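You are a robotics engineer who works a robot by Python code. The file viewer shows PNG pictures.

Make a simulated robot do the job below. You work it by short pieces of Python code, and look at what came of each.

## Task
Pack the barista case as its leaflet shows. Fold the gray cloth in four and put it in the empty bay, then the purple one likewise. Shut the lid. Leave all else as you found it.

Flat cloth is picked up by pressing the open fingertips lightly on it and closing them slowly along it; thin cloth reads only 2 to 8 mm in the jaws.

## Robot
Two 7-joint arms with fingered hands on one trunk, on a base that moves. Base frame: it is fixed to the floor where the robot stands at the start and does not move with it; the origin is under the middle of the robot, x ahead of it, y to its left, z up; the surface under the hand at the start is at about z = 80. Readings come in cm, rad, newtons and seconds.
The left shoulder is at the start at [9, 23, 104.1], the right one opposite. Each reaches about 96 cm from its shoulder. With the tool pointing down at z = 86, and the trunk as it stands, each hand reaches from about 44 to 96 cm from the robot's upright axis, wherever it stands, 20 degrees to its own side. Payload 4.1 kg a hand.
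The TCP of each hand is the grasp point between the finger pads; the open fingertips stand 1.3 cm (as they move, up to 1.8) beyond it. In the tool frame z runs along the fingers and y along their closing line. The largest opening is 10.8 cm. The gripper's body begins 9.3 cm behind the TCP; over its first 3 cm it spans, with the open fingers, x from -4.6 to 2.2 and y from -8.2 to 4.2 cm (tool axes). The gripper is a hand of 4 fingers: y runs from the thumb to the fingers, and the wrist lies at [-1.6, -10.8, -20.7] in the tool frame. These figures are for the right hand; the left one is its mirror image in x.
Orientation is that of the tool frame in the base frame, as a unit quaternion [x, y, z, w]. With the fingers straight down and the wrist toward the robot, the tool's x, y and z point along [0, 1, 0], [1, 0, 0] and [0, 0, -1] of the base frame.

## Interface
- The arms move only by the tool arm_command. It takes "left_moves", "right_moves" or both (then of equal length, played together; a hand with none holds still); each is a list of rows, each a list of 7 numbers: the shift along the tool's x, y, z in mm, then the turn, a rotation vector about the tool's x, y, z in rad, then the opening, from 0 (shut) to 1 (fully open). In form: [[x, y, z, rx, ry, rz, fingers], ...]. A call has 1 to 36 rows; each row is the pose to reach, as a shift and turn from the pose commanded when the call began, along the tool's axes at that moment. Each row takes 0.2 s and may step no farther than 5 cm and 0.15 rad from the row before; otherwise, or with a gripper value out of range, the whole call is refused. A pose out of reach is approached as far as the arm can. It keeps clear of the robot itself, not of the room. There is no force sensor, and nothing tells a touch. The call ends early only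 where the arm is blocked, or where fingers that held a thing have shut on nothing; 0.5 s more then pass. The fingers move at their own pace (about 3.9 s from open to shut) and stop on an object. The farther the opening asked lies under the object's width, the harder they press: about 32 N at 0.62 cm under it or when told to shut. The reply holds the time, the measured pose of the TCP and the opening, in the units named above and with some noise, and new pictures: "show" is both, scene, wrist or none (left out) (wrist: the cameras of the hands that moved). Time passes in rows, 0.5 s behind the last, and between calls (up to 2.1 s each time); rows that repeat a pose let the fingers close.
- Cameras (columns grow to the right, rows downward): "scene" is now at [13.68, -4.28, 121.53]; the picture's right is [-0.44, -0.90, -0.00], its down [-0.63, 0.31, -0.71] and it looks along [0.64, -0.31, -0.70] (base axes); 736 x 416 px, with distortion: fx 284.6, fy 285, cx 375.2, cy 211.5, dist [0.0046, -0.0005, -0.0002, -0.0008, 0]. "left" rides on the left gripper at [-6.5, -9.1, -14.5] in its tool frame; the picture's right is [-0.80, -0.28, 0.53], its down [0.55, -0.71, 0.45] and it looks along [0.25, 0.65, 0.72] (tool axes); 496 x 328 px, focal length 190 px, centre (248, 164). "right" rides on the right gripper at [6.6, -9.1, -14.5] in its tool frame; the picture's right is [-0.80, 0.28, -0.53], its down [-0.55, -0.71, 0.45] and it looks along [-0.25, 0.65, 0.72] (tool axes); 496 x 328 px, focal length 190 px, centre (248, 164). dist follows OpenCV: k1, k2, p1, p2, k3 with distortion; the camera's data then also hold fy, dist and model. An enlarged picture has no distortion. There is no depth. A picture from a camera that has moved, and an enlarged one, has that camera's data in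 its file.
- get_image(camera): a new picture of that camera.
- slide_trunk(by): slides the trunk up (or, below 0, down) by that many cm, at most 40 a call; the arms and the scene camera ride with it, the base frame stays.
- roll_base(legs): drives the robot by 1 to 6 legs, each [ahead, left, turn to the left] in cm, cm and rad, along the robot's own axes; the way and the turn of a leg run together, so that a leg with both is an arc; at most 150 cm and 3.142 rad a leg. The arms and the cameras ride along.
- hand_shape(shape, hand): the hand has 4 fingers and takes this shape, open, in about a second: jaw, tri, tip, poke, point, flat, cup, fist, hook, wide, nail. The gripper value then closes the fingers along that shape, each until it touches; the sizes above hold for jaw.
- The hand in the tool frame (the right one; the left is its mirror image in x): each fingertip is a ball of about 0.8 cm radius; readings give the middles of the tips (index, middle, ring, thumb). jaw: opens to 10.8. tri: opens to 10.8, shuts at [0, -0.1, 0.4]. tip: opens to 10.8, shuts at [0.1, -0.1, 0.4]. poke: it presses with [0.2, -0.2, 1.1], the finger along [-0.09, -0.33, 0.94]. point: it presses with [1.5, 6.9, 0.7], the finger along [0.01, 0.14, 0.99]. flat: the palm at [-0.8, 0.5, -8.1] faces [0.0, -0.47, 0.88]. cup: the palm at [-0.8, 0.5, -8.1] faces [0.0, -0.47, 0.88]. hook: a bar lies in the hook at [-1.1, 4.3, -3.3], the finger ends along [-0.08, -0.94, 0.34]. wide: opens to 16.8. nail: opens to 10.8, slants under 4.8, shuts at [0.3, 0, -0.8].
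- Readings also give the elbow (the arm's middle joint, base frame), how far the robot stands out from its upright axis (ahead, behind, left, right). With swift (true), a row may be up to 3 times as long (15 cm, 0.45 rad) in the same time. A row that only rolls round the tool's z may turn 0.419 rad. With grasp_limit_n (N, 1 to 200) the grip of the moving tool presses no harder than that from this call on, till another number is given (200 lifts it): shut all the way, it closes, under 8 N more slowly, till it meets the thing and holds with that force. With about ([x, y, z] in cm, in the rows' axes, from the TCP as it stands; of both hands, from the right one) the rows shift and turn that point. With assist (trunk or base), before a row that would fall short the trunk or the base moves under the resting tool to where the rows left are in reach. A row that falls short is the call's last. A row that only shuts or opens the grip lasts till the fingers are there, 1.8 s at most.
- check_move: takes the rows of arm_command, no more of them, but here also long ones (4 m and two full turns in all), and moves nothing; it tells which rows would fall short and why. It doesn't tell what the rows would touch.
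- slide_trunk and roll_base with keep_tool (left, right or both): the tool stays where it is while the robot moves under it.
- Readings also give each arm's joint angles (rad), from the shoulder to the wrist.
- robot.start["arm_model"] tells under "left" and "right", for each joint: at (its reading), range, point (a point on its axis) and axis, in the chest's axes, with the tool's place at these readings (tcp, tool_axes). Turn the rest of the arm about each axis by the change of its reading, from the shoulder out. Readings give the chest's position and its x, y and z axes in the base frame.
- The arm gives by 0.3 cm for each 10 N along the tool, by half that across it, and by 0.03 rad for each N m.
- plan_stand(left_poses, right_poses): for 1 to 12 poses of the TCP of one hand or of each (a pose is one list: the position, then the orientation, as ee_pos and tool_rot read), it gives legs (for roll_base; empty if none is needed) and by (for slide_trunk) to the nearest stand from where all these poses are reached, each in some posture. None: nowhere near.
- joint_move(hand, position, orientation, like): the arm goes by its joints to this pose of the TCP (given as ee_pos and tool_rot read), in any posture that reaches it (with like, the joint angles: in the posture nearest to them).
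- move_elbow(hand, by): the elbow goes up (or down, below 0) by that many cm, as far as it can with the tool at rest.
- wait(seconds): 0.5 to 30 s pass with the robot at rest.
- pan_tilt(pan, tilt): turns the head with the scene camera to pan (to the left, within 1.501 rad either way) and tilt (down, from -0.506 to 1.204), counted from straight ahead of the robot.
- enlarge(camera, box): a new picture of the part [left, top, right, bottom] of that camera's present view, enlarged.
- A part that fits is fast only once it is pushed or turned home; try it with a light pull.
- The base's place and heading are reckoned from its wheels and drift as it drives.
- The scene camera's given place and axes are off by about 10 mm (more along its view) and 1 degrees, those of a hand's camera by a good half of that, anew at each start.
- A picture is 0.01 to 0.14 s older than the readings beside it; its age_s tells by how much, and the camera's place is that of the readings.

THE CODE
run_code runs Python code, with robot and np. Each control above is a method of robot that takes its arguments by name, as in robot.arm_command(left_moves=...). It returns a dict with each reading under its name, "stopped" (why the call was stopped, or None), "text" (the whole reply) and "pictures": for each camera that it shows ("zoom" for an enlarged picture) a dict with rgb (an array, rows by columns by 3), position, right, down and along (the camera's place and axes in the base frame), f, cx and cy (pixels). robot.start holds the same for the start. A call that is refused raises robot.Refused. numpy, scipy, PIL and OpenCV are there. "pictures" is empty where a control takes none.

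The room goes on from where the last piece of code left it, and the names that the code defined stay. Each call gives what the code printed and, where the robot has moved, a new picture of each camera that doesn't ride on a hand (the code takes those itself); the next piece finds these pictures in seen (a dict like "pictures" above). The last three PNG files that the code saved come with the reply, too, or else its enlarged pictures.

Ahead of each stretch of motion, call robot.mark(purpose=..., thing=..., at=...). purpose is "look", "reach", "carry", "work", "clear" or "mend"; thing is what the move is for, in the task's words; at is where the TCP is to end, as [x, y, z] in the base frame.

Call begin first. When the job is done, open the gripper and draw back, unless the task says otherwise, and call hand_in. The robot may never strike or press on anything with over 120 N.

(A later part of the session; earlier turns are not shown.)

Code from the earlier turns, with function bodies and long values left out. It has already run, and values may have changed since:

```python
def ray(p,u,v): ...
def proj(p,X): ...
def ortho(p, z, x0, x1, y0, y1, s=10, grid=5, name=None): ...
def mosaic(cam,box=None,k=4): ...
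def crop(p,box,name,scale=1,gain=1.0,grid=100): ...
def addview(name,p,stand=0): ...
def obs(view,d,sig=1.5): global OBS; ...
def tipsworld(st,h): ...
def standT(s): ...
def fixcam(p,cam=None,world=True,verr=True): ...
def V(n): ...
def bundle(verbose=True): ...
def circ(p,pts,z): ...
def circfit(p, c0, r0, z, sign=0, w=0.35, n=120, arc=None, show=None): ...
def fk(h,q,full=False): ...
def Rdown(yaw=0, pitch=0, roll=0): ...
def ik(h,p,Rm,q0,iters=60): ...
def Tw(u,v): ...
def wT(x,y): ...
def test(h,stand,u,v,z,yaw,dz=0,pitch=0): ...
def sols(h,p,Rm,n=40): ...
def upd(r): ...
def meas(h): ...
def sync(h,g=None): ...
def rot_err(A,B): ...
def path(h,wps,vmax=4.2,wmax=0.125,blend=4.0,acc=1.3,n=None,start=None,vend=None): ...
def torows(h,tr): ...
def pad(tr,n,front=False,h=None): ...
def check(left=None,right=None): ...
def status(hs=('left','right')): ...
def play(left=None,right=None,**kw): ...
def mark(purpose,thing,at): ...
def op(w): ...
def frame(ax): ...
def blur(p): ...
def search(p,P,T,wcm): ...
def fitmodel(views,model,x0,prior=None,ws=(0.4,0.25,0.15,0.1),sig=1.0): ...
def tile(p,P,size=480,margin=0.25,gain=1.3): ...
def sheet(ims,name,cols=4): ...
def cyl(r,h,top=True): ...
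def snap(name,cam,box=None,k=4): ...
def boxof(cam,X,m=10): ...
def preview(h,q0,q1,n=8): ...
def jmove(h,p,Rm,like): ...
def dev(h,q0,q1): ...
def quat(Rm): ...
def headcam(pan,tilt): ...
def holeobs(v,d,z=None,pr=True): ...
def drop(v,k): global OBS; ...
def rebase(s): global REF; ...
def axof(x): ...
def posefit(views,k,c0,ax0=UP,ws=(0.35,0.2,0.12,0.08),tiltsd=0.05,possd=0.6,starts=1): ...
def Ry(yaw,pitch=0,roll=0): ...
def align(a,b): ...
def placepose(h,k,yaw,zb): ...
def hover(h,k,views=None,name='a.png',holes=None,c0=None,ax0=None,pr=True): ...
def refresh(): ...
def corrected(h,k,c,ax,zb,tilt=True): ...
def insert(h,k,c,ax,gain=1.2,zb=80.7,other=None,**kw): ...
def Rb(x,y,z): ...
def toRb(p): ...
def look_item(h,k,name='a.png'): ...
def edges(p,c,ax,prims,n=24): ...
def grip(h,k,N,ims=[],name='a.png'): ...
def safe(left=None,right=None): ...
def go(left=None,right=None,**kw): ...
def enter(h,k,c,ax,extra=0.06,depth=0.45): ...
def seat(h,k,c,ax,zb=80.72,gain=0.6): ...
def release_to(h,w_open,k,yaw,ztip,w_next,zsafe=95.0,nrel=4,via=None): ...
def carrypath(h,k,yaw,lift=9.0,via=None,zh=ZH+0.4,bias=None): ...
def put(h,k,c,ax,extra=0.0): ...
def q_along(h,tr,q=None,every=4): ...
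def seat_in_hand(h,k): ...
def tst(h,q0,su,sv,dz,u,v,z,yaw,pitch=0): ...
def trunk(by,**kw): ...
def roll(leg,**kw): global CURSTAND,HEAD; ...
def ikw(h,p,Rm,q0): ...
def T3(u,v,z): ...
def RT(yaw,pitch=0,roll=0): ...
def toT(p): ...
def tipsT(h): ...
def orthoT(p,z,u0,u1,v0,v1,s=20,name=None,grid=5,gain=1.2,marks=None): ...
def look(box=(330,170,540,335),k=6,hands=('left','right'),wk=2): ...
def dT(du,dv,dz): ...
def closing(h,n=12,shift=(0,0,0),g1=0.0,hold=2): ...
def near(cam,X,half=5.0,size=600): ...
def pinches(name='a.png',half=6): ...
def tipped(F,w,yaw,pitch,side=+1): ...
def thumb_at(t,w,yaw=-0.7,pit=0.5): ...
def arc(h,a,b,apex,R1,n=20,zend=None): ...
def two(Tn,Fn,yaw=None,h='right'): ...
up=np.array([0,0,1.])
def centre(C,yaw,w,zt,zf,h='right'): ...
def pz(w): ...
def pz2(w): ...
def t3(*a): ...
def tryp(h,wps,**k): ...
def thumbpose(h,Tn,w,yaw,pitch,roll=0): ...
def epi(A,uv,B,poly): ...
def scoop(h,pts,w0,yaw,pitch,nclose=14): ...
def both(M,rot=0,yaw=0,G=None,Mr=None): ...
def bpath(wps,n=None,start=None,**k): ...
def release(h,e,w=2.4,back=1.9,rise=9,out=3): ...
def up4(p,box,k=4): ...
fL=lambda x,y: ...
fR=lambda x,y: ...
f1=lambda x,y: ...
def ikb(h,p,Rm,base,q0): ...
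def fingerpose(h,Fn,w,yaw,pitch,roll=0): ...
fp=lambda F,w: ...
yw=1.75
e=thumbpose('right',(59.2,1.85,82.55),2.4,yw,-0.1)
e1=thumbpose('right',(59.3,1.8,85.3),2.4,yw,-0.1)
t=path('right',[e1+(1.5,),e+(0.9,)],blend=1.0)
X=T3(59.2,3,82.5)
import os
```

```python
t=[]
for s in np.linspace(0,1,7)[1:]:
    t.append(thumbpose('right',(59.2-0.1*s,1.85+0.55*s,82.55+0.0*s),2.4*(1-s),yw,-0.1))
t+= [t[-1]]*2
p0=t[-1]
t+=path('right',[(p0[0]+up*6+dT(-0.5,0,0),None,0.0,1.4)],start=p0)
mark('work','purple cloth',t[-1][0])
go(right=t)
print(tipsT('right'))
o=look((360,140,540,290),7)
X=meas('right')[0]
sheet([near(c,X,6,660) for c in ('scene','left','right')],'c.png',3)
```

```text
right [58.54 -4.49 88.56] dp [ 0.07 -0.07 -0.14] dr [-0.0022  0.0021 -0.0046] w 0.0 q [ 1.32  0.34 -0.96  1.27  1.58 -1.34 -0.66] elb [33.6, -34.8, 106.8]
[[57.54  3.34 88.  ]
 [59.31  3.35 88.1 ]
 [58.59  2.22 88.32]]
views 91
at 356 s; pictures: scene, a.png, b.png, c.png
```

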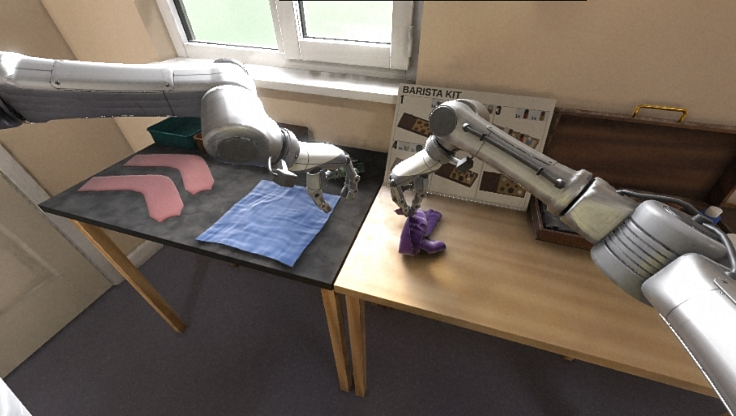

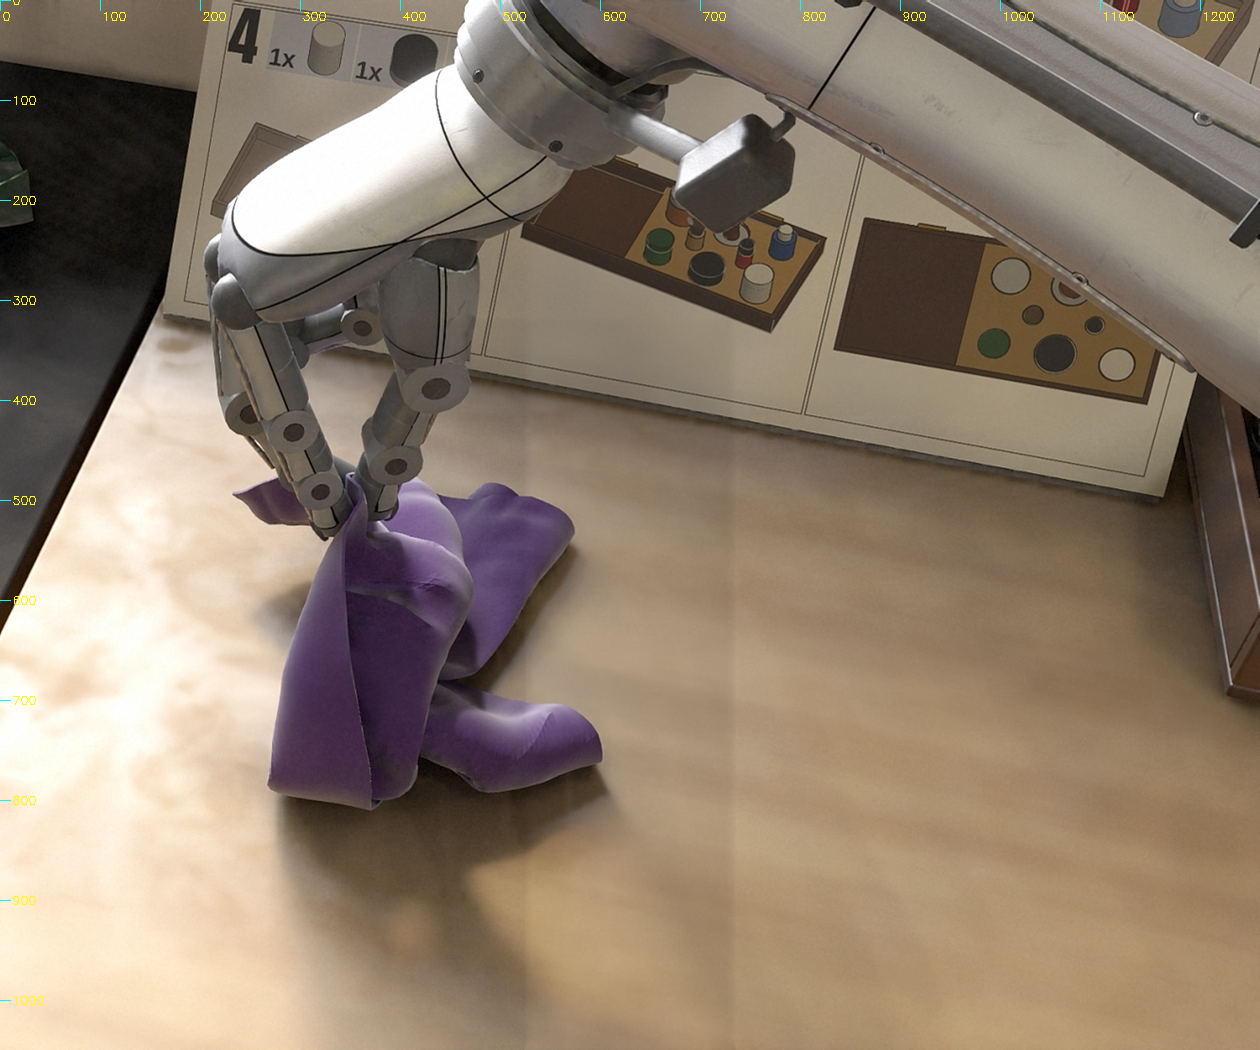

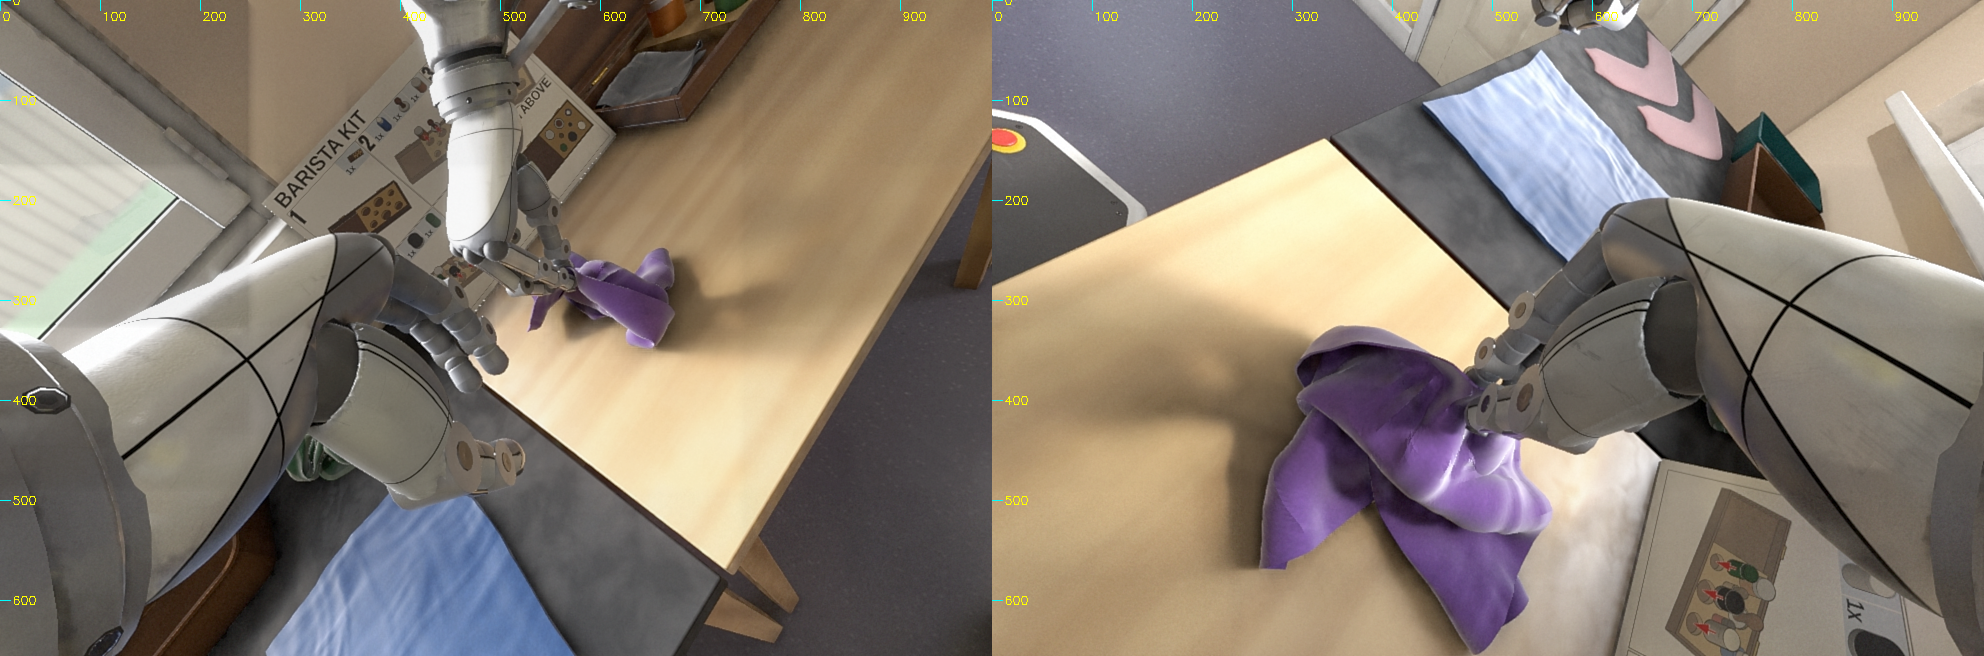

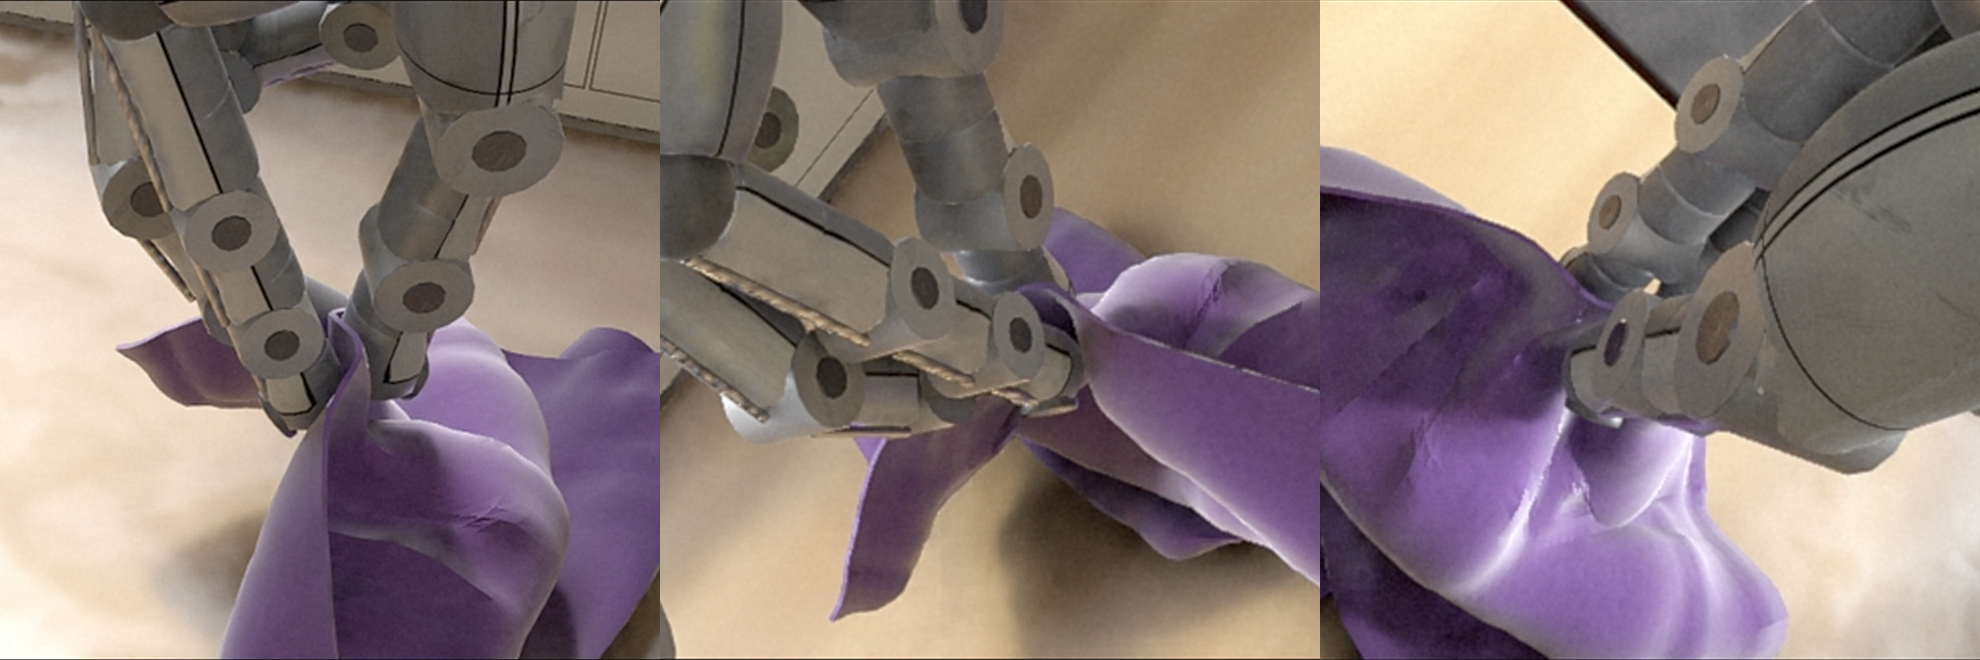

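```python
t=path('right',[(T3(56,1,100),RT(1.35,-0.03),0.0,2.2),(T3(52,-5,114),RT(0.7,0.1),0.0,2.2)],blend=4)
print(len(t)); q_along('right',t)
mark('carry','purple cloth',t[-1][0])
go(right=t)
print(tipsT('right'))
o=look((340,60,560,300),5)
```

```text
18
    [66.  7. 94.] [ 1.32  0.46 -0.91  1.49  1.54 -1.31 -0.35] 0.0 [ 46. -29.  -5.]
    [ 64.   5. 101.] [ 1.34  0.57 -0.87  1.7   1.45 -1.3   0.04] 0.0 [ 46. -33.  -2.]
    [ 62.   3. 107.] [ 1.36  0.67 -0.83  1.88  1.33 -1.33  0.4 ] 0.0 [ 45. -36.   0.]
    [ 61.   1. 112.] [ 1.41  0.75 -0.8   2.01  1.25 -1.43  0.73] 0.0 [ 44. -38.   3.]
    [ 60.  -0. 114.] [ 1.43  0.77 -0.79  2.04  1.24 -1.46  0.82] 0.0 [ 44. -39.   4.]
right [ 50.96 -11.75 113.89] dp [ 0.05 -0.02 -0.11] dr [ 0.0011 -0.0028 -0.0012] w 0.0 q [ 1.43  0.76 -0.78  2.05  1.23 -1.47  0.83] elb [29.5, -48.1, 116.8]
[[ 51.66  -3.99 113.42]
 [ 52.61  -5.62 113.44]
 [ 51.45  -5.43 113.44]]
views 92
at 362 s; pictures: scene, a.png, b.png
```

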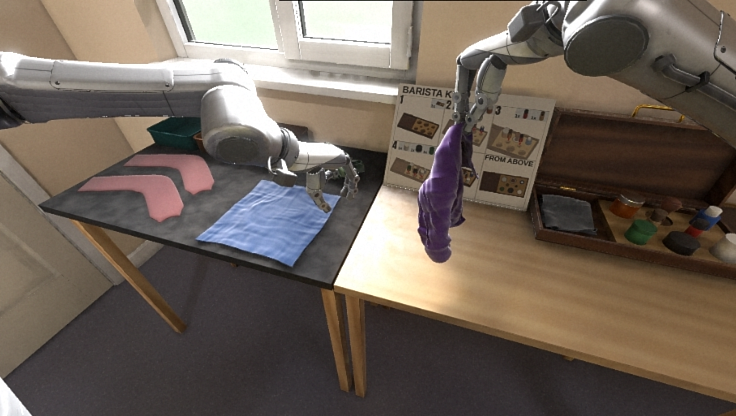

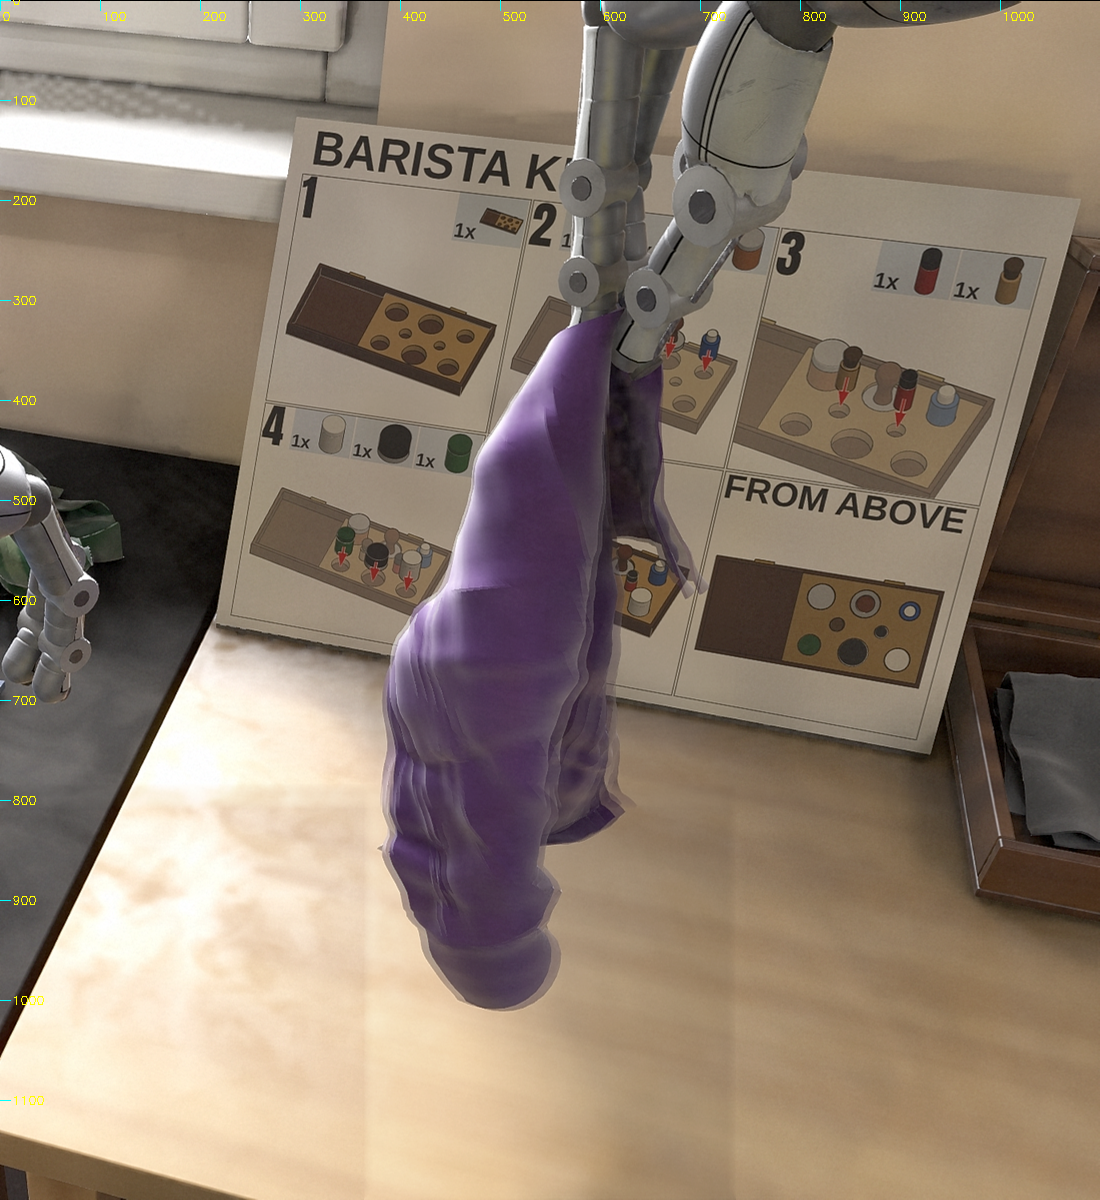

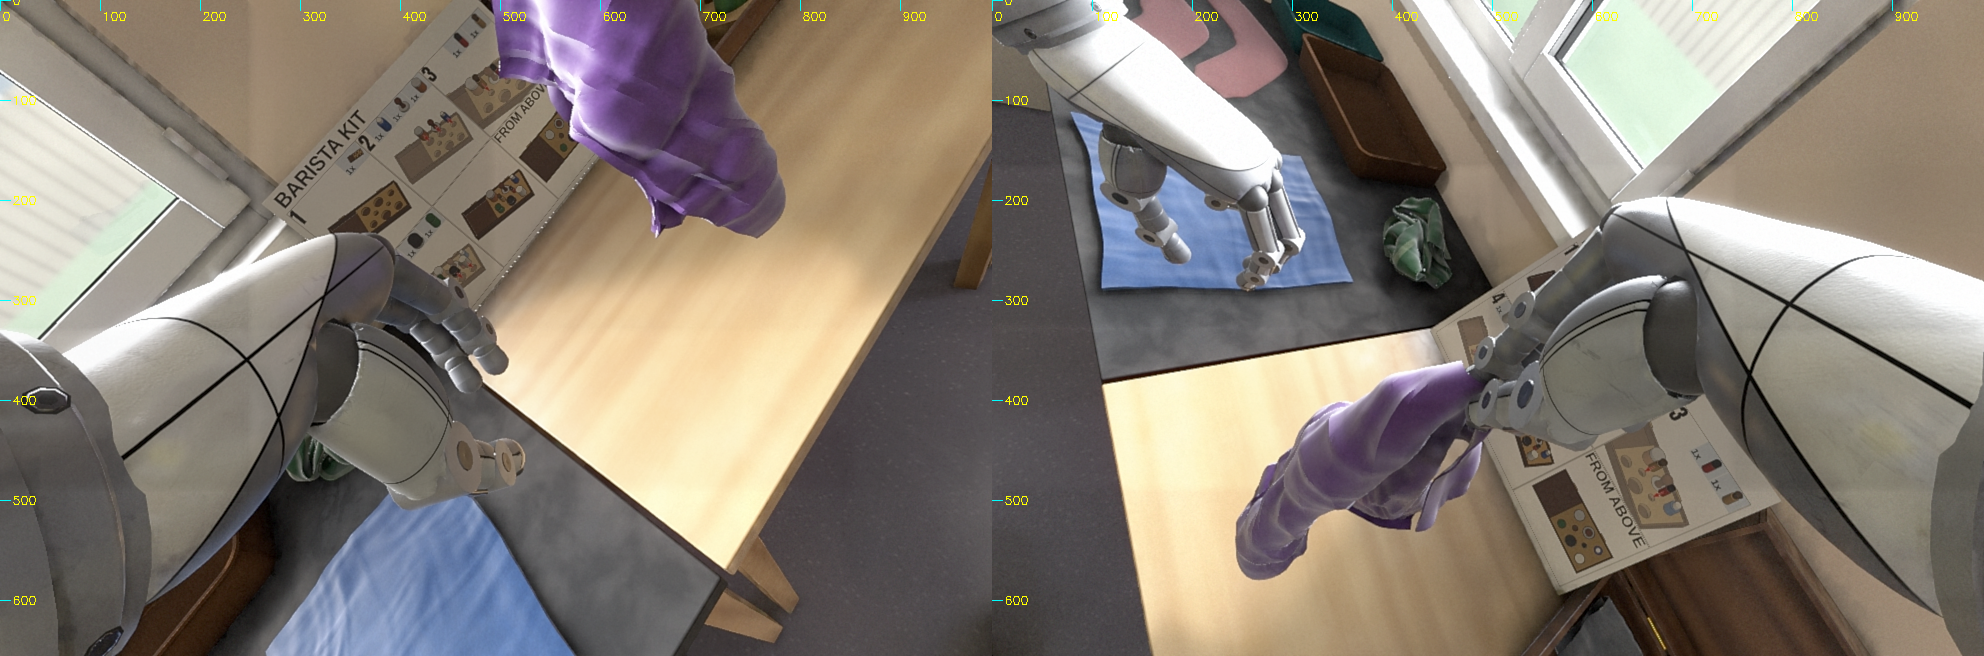

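```python
S=snap('S93','scene',[400,100,490,275],8); crop(S,[0,0,S['rgb'].shape[1],S['rgb'].shape[0]],'a.png',gain=1.5)
L=snap('L93','left',[230,0,410,130],6); crop(L,[0,0,L['rgb'].shape[1],L['rgb'].shape[0]],'b.png',gain=1.5)
Rr=snap('R93','right',[100,160,270,310],6); crop(Rr,[0,0,Rr['rgb'].shape[1],Rr['rgb'].shape[0]],'c.png',gain=1.5)
```

```text
at 362 s; pictures: a.png, b.png, c.png
```

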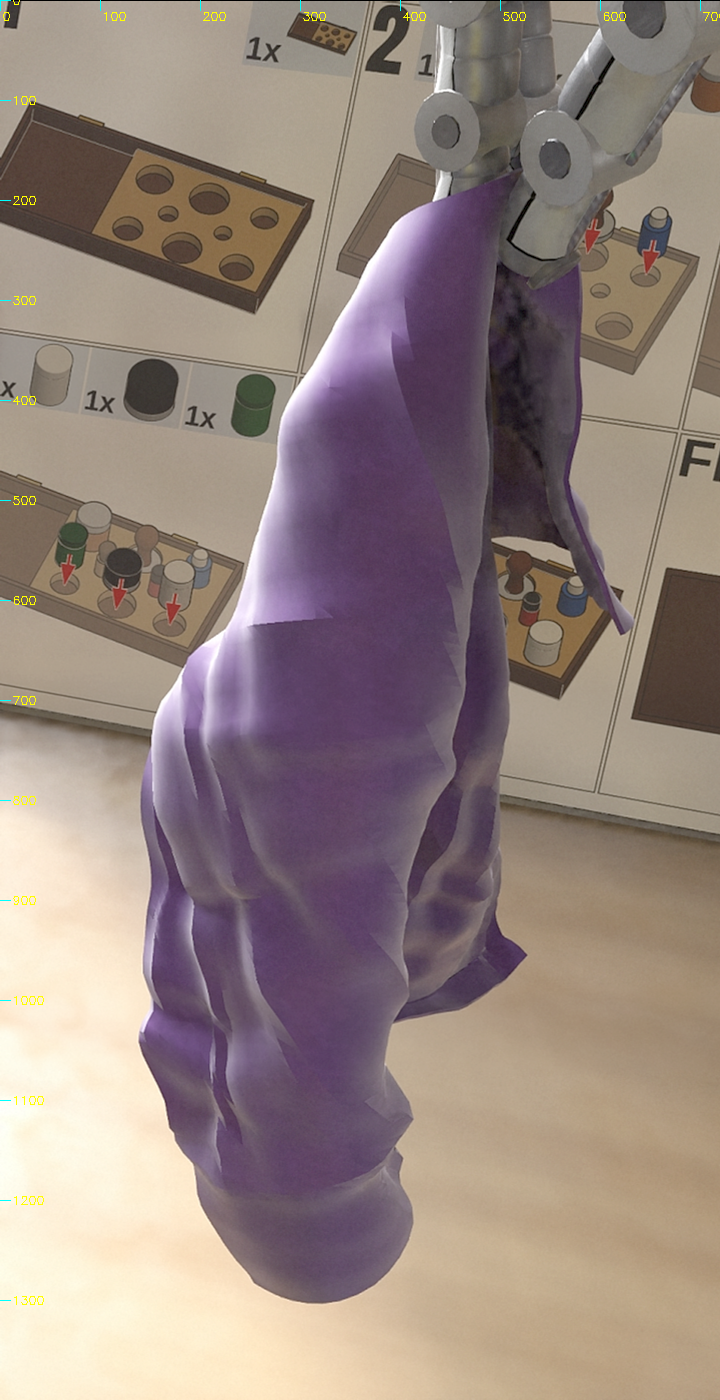

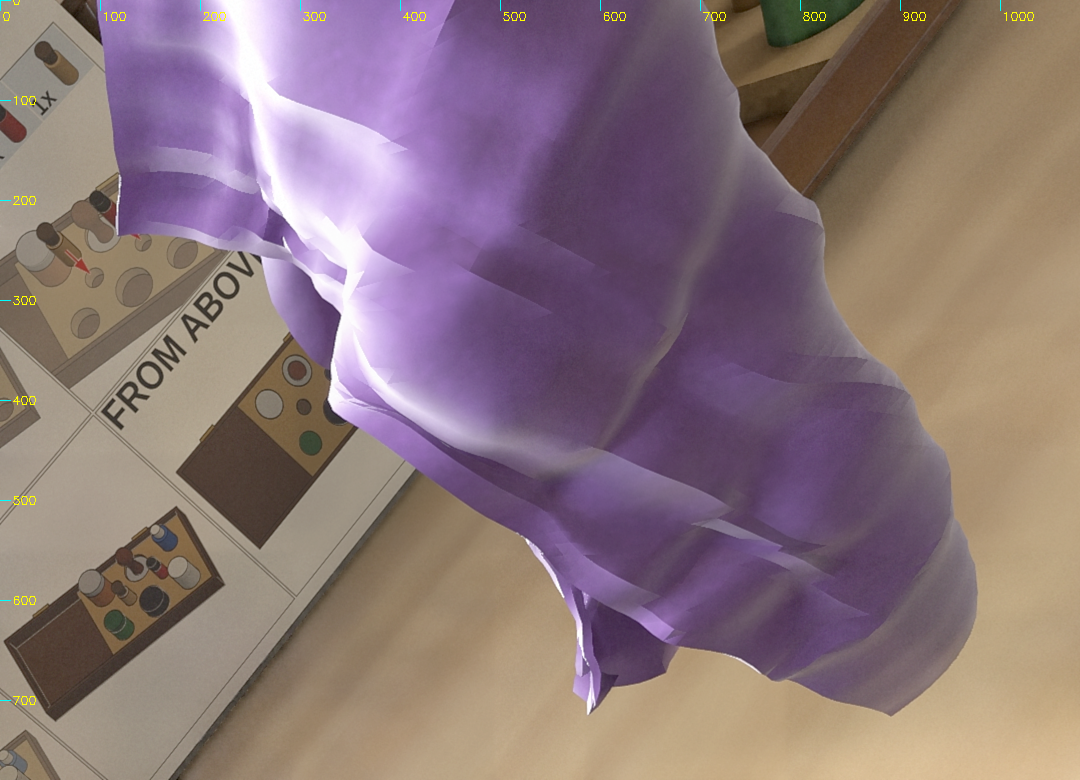

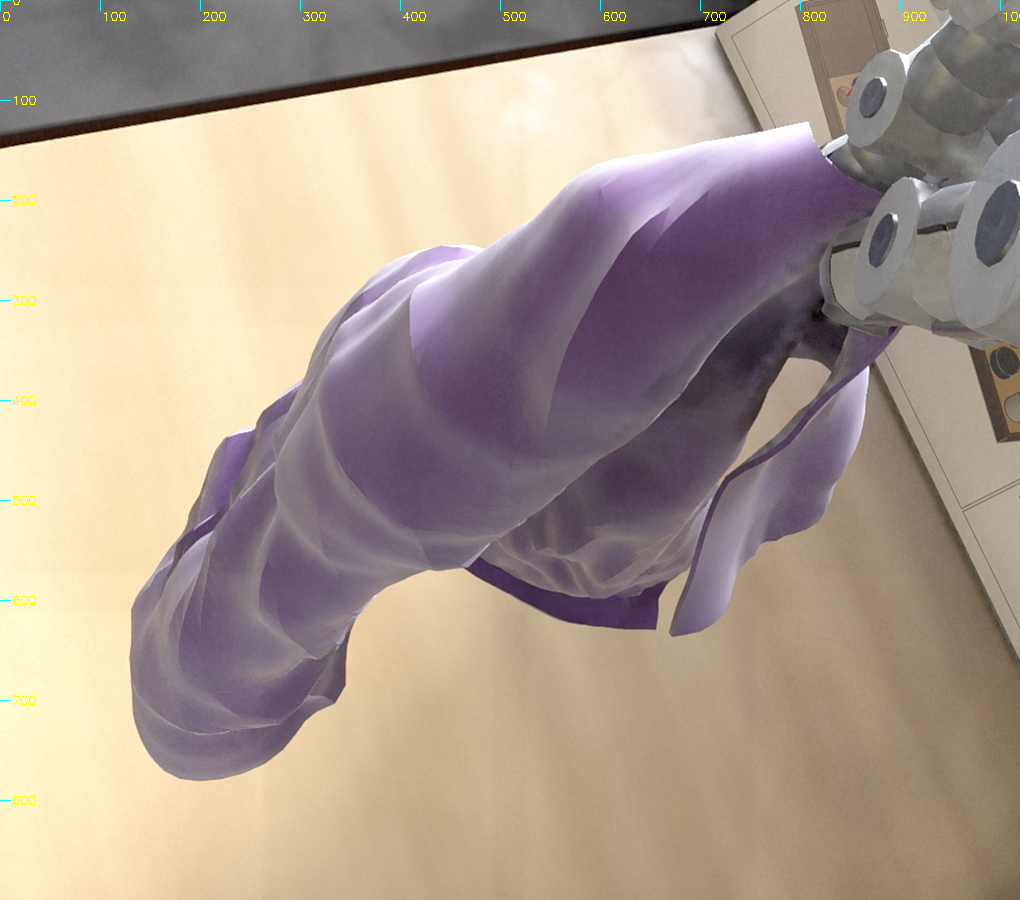

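```python
for nm,p in (('S',S),('L',L),('R',Rr)): print(nm,toT(p['position']).round(1))
print('P',t3((S,625,632),(Rr,672,635)), t3((S,625,632),(L,118,235)))
print('c2',t3((S,525,955),(Rr,657,630)), t3((S,525,955),(L,590,712)), t3((Rr,657,630),(L,590,712)))
def epil(A,uv,B,d0=15,d1=60,n=10):
    o,d=ray(A,*uv); 
    for s in np.linspace(d0,d1,n):
        X=o+d*s; print('   ',toT(X).round(1),proj(B,X).round(), )
def epi3(A,uv,Bs,zs):
    o,d=ray(A,*uv)
    for z in zs:
        X=o+d*(z-o[2])/d[2]; print('   ',toT(X).round(1),[proj(B,X).round().tolist() for B in Bs])
print('L 590,712'); epi3(L,(590,712),[S,Rr],np.arange(84,101,2))
print('L 890,714'); epi3(L,(890,714),[S,Rr],np.arange(84,101,2))
print('L 330,400'); epi3(L,(330,400),[S,Rr],np.arange(90,105,2))
print('L 118,235'); epi3(L,(118,235),[S,Rr],np.arange(94,109,2))
```

```text
S [  6.6  -3.3 132.9]
L [ 33.1  15.5 111. ]
R [ 39.7  -7.1 126.9]
P (array([ 50.01,  -8.95, 105.42]), [0.0, 0.0]) (array([65.06, -9.12, 99.38]), [3.33, 3.33])
c2 (array([56.89, -9.84, 90.23]), [0.08, 0.08]) (array([59.78, -9.35, 83.74]), [3.24, 3.24]) (array([ 61.93, -11.22,  77.61]), [0.84, 0.84])
L 590,712
    [55.6 -6.2 84. ] [[353.0, 1114.0], [509.0, 572.0]]
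    [54.  -4.6 86. ] [[302.0, 1095.0], [464.0, 536.0]]
    [52.3 -3.  88. ] [[247.0, 1074.0], [415.0, 497.0]]
    [50.6 -1.4 90. ] [[188.0, 1051.0], [359.0, 452.0]]
    [48.9  0.2 92. ] [[125.0, 1028.0], [296.0, 402.0]]
    [47.3  1.8 94. ] [[56.0, 1002.0], [225.0, 345.0]]
    [45.6  3.4 96. ] [[-18.0, 974.0], [142.0, 280.0]]
    [43.9  5.  98. ] [[-98.0, 944.0], [47.0, 204.0]]
    [ 42.3   6.6 100. ] [[-185.0, 911.0], [-65.0, 114.0]]
L 890,714
    [47.2 -7.4 84. ] [[364.0, 1344.0], [255.0, 750.0]]
    [46.2 -5.7 86. ] [[307.0, 1312.0], [210.0, 704.0]]
    [45.1 -4.  88. ] [[247.0, 1278.0], [160.0, 652.0]]
    [44.1 -2.3 90. ] [[183.0, 1241.0], [104.0, 594.0]]
    [43.  -0.6 92. ] [[115.0, 1203.0], [42.0, 530.0]]
    [42.   1.1 94. ] [[42.0, 1162.0], [-28.0, 458.0]]
    [40.9  2.8 96. ] [[-36.0, 1118.0], [-107.0, 376.0]]
    [39.9  4.5 98. ] [[-119.0, 1071.0], [-198.0, 282.0]]
    [ 38.8   6.2 100. ] [[-209.0, 1021.0], [-302.0, 175.0]]
L 330,400
    [ 71.4 -15.4  90. ] [[730.0, 701.0], [1025.0, 579.0]]
    [ 67.7 -12.5  92. ] [[648.0, 699.0], [958.0, 537.0]]
    [64.1 -9.5 94. ] [[559.0, 697.0], [881.0, 488.0]]
    [60.4 -6.6 96. ] [[460.0, 695.0], [790.0, 431.0]]
    [56.8 -3.6 98. ] [[349.0, 692.0], [682.0, 363.0]]
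    [ 53.1  -0.7 100. ] [[226.0, 689.0], [551.0, 281.0]]
    [ 49.5   2.2 102. ] [[87.0, 685.0], [388.0, 179.0]]
    [ 45.8   5.2 104. ] [[-72.0, 681.0], [182.0, 49.0]]
L 118,235
    [ 95.2 -27.   94. ] [[1077.0, 306.0], [1497.0, 559.0]]
    [ 87.9 -22.   96. ] [[970.0, 326.0], [1416.0, 517.0]]
    [ 80.6 -17.   98. ] [[846.0, 349.0], [1317.0, 465.0]]
    [ 73.3 -12.  100. ] [[703.0, 375.0], [1192.0, 401.0]]
    [ 65.9  -7.  102. ] [[534.0, 406.0], [1032.0, 318.0]]
    [ 58.6  -2.  104. ] [[332.0, 444.0], [816.0, 206.0]]
    [ 51.3   3.  106. ] [[86.0, 489.0], [512.0, 49.0]]
    [ 44.   8. 108.] [[-220.0, 546.0], [50.0, -190.0]]
at 362 s; pictures: none, as the robot has not moved
```

```python
am=robot.start['arm_model']
for h in ('left','right'):
    J=am[h]['joints'] if 'joints' in am[h] else am[h]
    try: print(h,[j['range'] for j in J])
    except Exception as ex: print(str(am[h])[:600])
tr=path('right',[(T3(52,-7,115),RT(2.1,0.0),0.0)],wmax=0.09)
tl=path('left',[(T3(50,11,104.5),RT(0.0,0.0,-1.3),op(4.0))],n=len(tr))
print(len(tr),len(tl)); q_along('right',tr); q_along('left',tl)
try: safe(left=tl,right=tr); print('ok')
except Exception as ex: print(ex)
print(np.array([toT(x) for x in RT(0,0,-1.3).T]).round(2))
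```

```text
{'at': [1.95163, 0.63024, -1.24599, 1.33046, -1.75283, 1.52769, -2.01917], 'range': [[-1.15192, 2.96706], [-0.40143, 2.56563], [-2.56563, 2.56563], [0.03491, 2.51327], [-2.86234, 2.86234], [-2.00713, 2.00713], [-3.00197, 3.00197]], 'point': [[6.7, 16.76, 0.02], [8.71, 23.25, 2.86], [18.78, 25.62, 7.84], [42.81, 28.08, 19.88], [49.28, 19.93, 23.54], [52.92, -3.1, 25.13], [56.25, -3.11, 20.75]], 'axis': [[0.0009, -0.9559, -0.2937], [-0.3743, -0.2726, 0.8863], [-0.8769, -0.2067, -0.4339], [0.451, -0.0416, -0.8916], [-0.3701, 0.9003, -0.2292], [0.7171, 0.4337, 0.5456], [-0.606, 0.0013, 0.7955]], '
{'at': [0.78837, 2.45882, -1.00583, 1.90031, -0.71419, 0.77039, 2.79724], 'range': [[-1.15192, 2.96706], [-0.40143, 2.56563], [-2.56563, 2.56563], [0.03491, 2.51327], [-2.86234, 2.86234], [-2.00713, 2.00713], [-3.00197, 3.00197]], 'point': [[6.7, -16.37, 0.08], [8.24, -23.54, 0.71], [3.7, -31.32, 7.83], [-4.13, -51.02, 24.54], [5.68, -56.03, 24.62], [28.91, -55.2, 22.1], [32.25, -55.22, 17.73]], 'axis': [[-0.0009, -0.9548, 0.2974], [-0.703, -0.2109, -0.6792], [-0.3953, -0.678, 0.6197], [0.2773, 0.5551, 0.7842], [0.9565, -0.2366, -0.1708], [0.269, 0.9418, 0.2018], [0.6077, -0.0033, -0.7942]], '
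19 19
    [ 60.  -0. 114.] [ 1.42  0.77 -0.73  1.98  1.37 -1.41  0.56] 0.0 [ 44. -39.   4.]
    [ 60.  -1. 114.] [ 1.42  0.75 -0.67  1.84  1.63 -1.41  0.12] 0.0 [ 44. -38.   4.]
    [ 60.  -1. 115.] [ 1.44  0.69 -0.63  1.66  1.84 -1.53 -0.29] 0.0 [ 45. -36.   4.]
    [ 60.  -2. 115.] [ 1.5   0.62 -0.61  1.46  2.   -1.73 -0.65] 0.0 [ 46. -33.   5.]
    [ 60.  -2. 115.] [ 1.53  0.59 -0.62  1.39  2.04 -1.8  -0.77] 0.0 [ 46. -32.   6.]
    [56. 20. 98.] [ 1.34  1.49 -1.3   2.05 -1.71  0.64 -2.53] 0.0 [26. 57.  9.]
    [ 57.  19. 100.] [ 1.21  1.51 -1.27  1.97 -1.34  0.44 -2.66] 0.0 [24. 58.  7.]
    [ 57.  18. 102.] [ 0.96  1.47 -1.1   1.95 -0.96  0.3  -2.82] 0.0 [24. 59.  3.]
    [ 58.  16. 104.] [ 0.71  1.37 -0.88  1.96 -0.72  0.21 -2.86] 0.0 [23. 59. -3.]
    [ 58.  16. 104.] [ 0.66  1.34 -0.83  1.96 -0.68  0.19 -2.86] 0.0 [23. 59. -5.]
ok
[[ 0.    0.27 -0.96]
 [ 1.    0.    0.  ]
 [ 0.   -0.96 -0.27]]
at 362 s; pictures: scene
```

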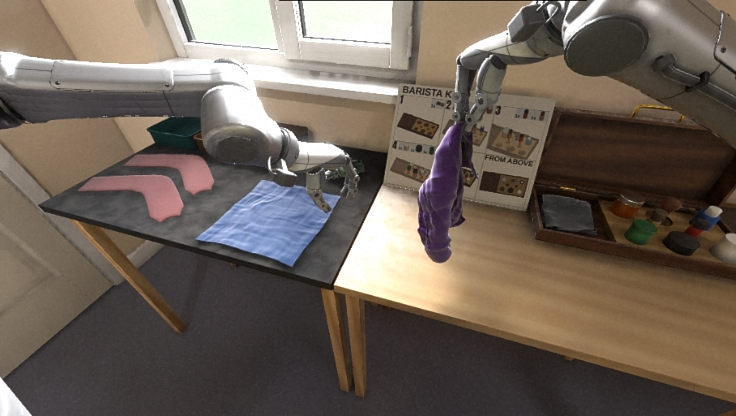

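```python
tr=path('right',[(T3(52,-7,115),RT(2.0,0.0),0.0)],wmax=0.09)
tl=path('left',[(T3(50,11,104.5),RT(0.0,0.0,-1.3),op(4.0))],n=len(tr))
mark('reach','purple cloth',tl[-1][0])
go(left=tl,right=tr)
print(tipsT('left'))
```

```text
left [ 50.72   4.48 104.8 ] dp [-0.29  0.09  0.3 ] dr [ 0.0057  0.001  -0.0055] w 3.93 q [ 0.59  1.3  -0.69  1.94 -0.91  0.28 -2.64] elb [20.6, 51.2, 106.2]
right [ 50.7  -13.77 114.87] dp [ 0.05 -0.06 -0.13] dr [-0.004  -0.0006 -0.0035] w 0.0 q [ 1.5   0.6  -0.59  1.45  1.99 -1.76 -0.65] elb [32.3, -42.4, 117.9]
[[ 52.39  10.44 105.51]
 [ 52.44  10.87 103.86]
 [ 46.89  10.81 104.48]]
at 366 s; pictures: scene
```

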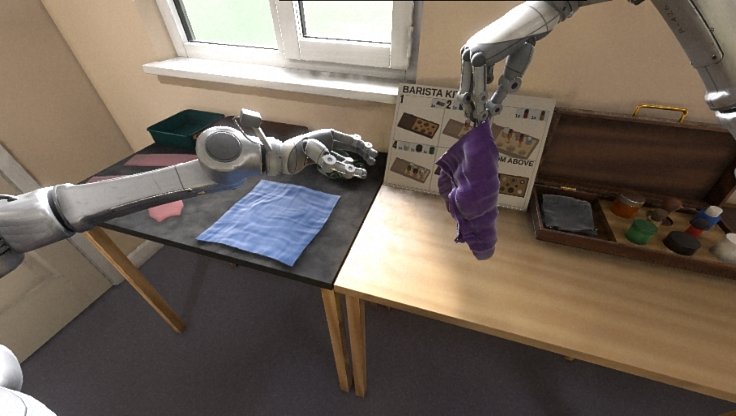

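```python
S=snap('S94','scene',[340,90,500,280],6); crop(S,[0,0,S['rgb'].shape[1],S['rgb'].shape[0]],'a.png',gain=1.4)
L=snap('L94','left',None,3); crop(L,[0,0,L['rgb'].shape[1],L['rgb'].shape[0]],'b.png',gain=1.4)
Rr=snap('R94','right',[60,100,360,328],4); crop(Rr,[0,0,Rr['rgb'].shape[1],Rr['rgb'].shape[0]],'c.png',gain=1.4)
```

```text
at 370 s; pictures: a.png, b.png, c.png
```

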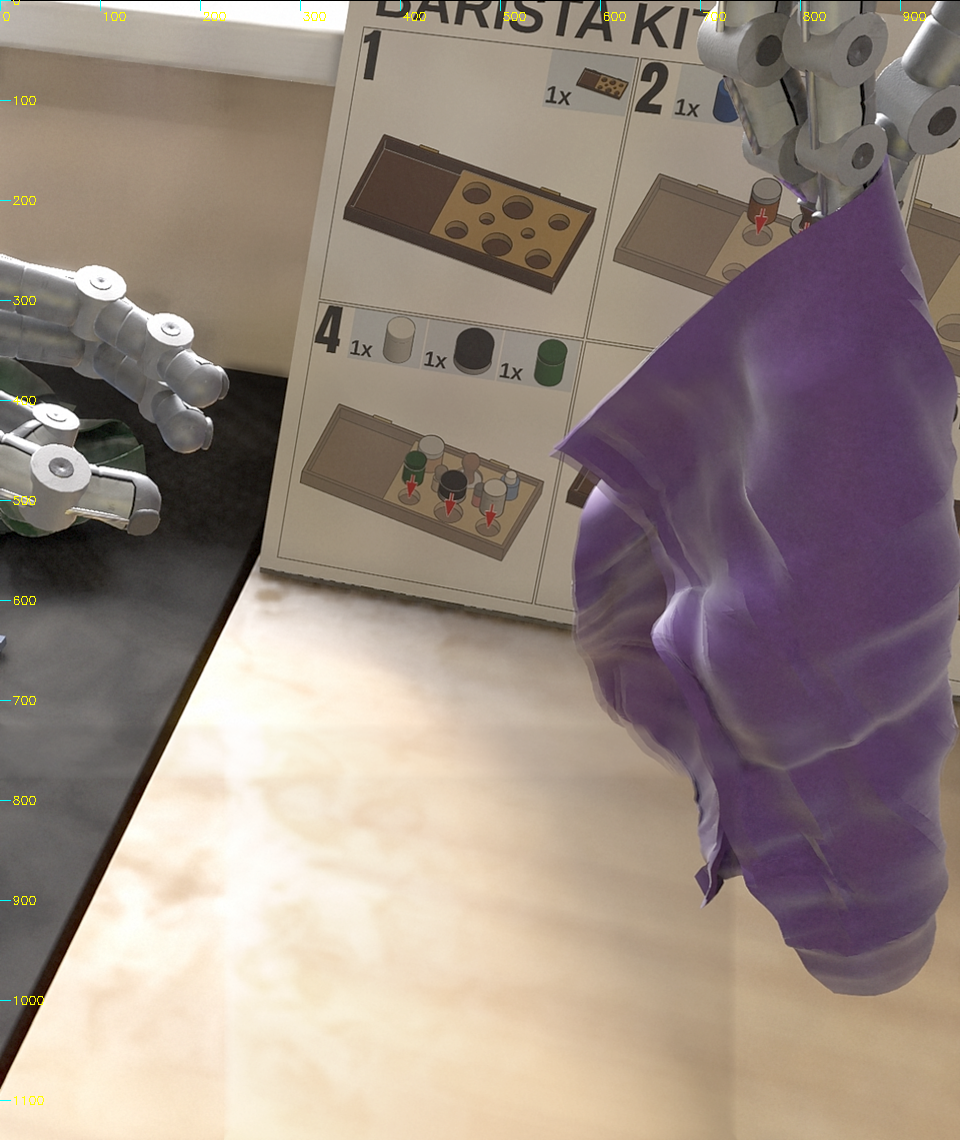

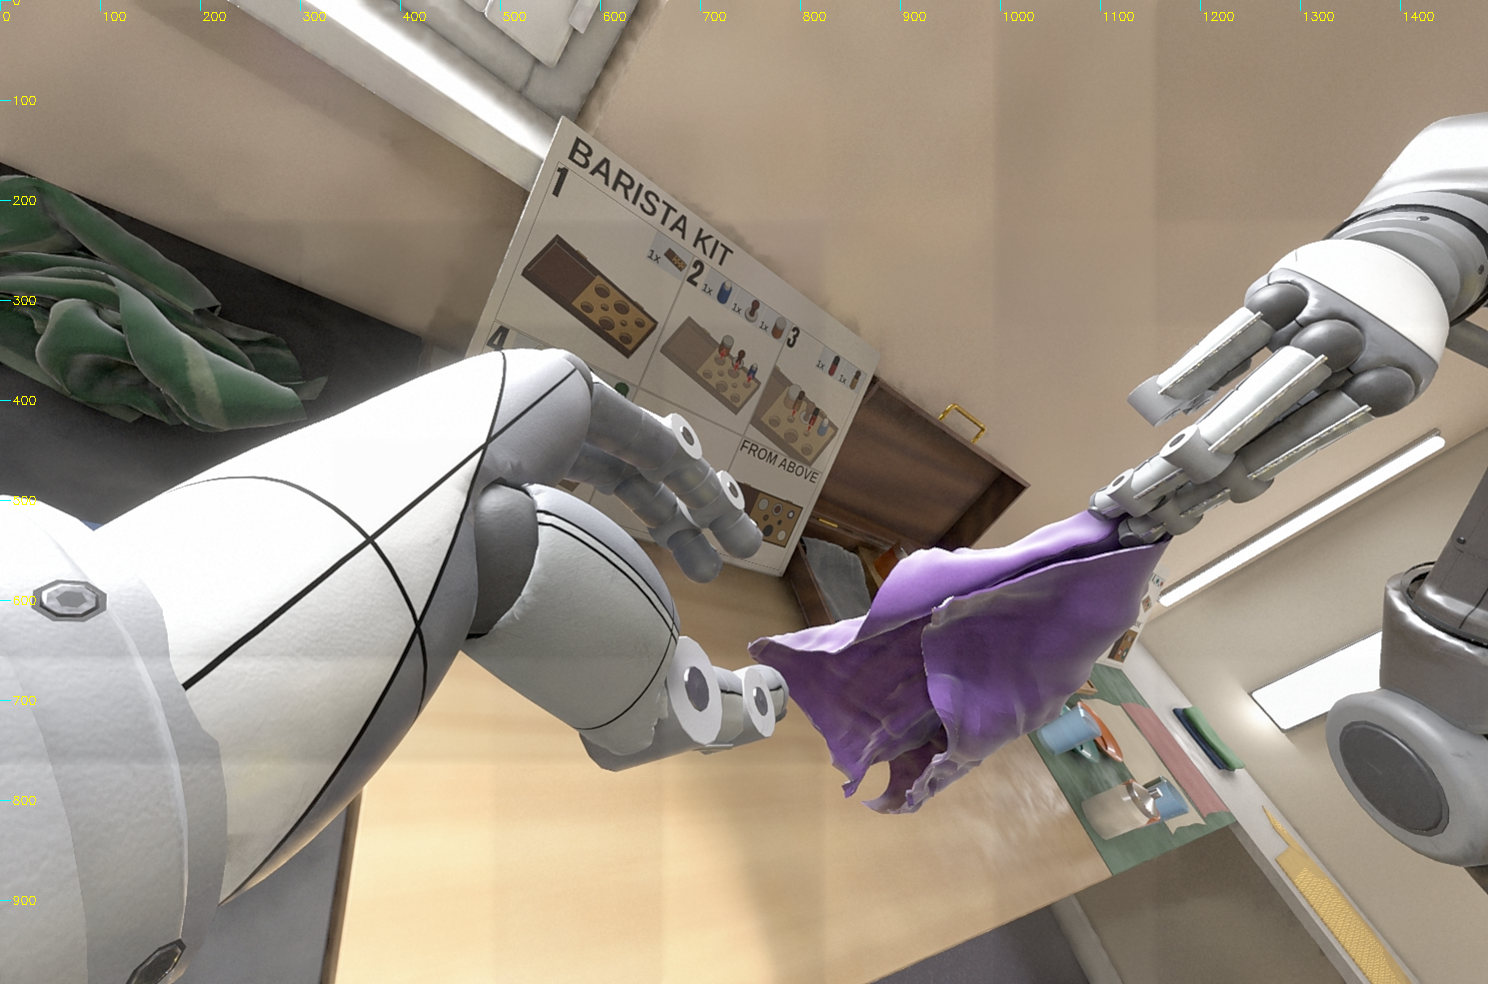

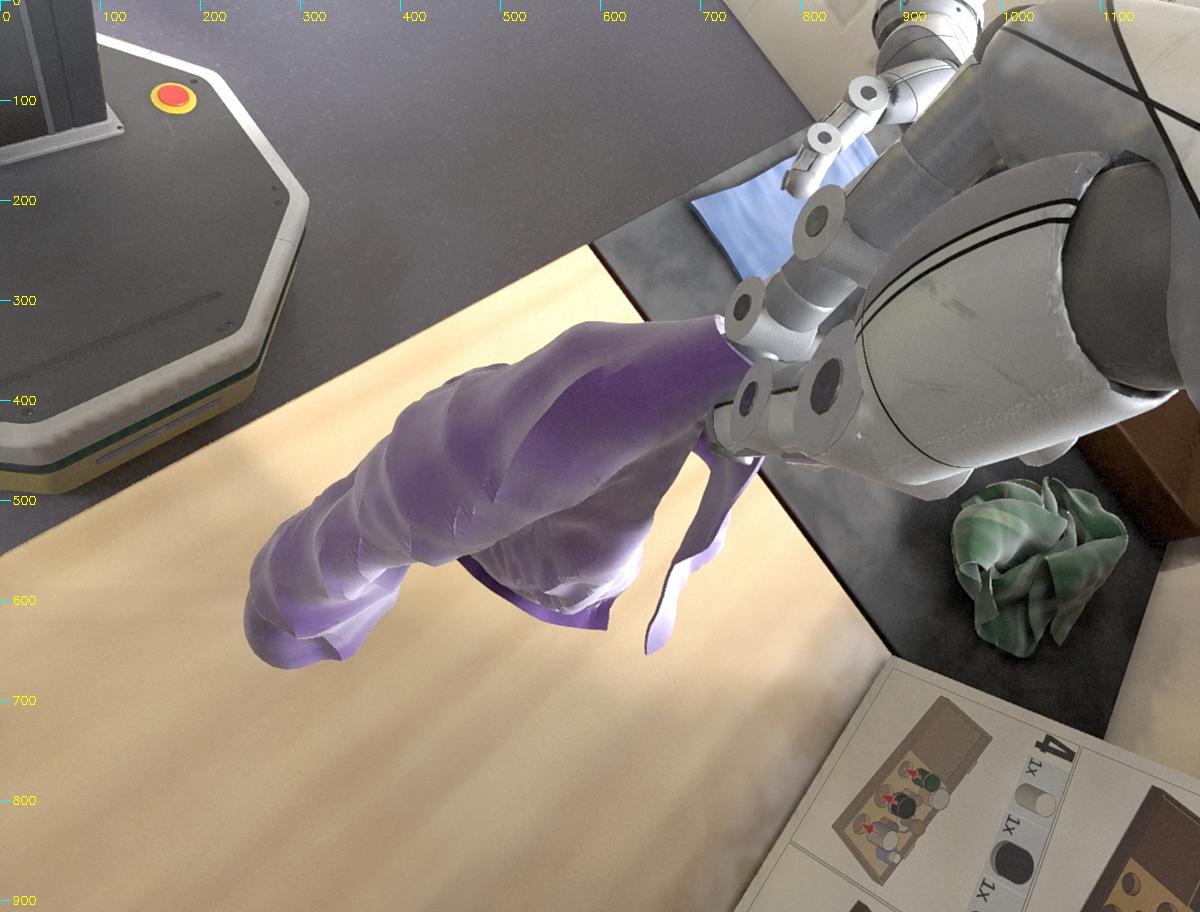

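```python
S=snap('S95','scene',[425,105,515,215],10); crop(S,[0,0,S['rgb'].shape[1],S['rgb'].shape[0]],'a.png',gain=1.4)
L=snap('L95','left',[235,155,400,280],8); crop(L,[0,0,L['rgb'].shape[1],L['rgb'].shape[0]],'b.png',gain=1.4)
print(t3((V('S94'),553,452),(V('L94'),937,598)))
```

```text
(array([ 51.07,  -0.93, 106.29]), [0.31, 0.31])
at 370 s; pictures: a.png, b.png
```

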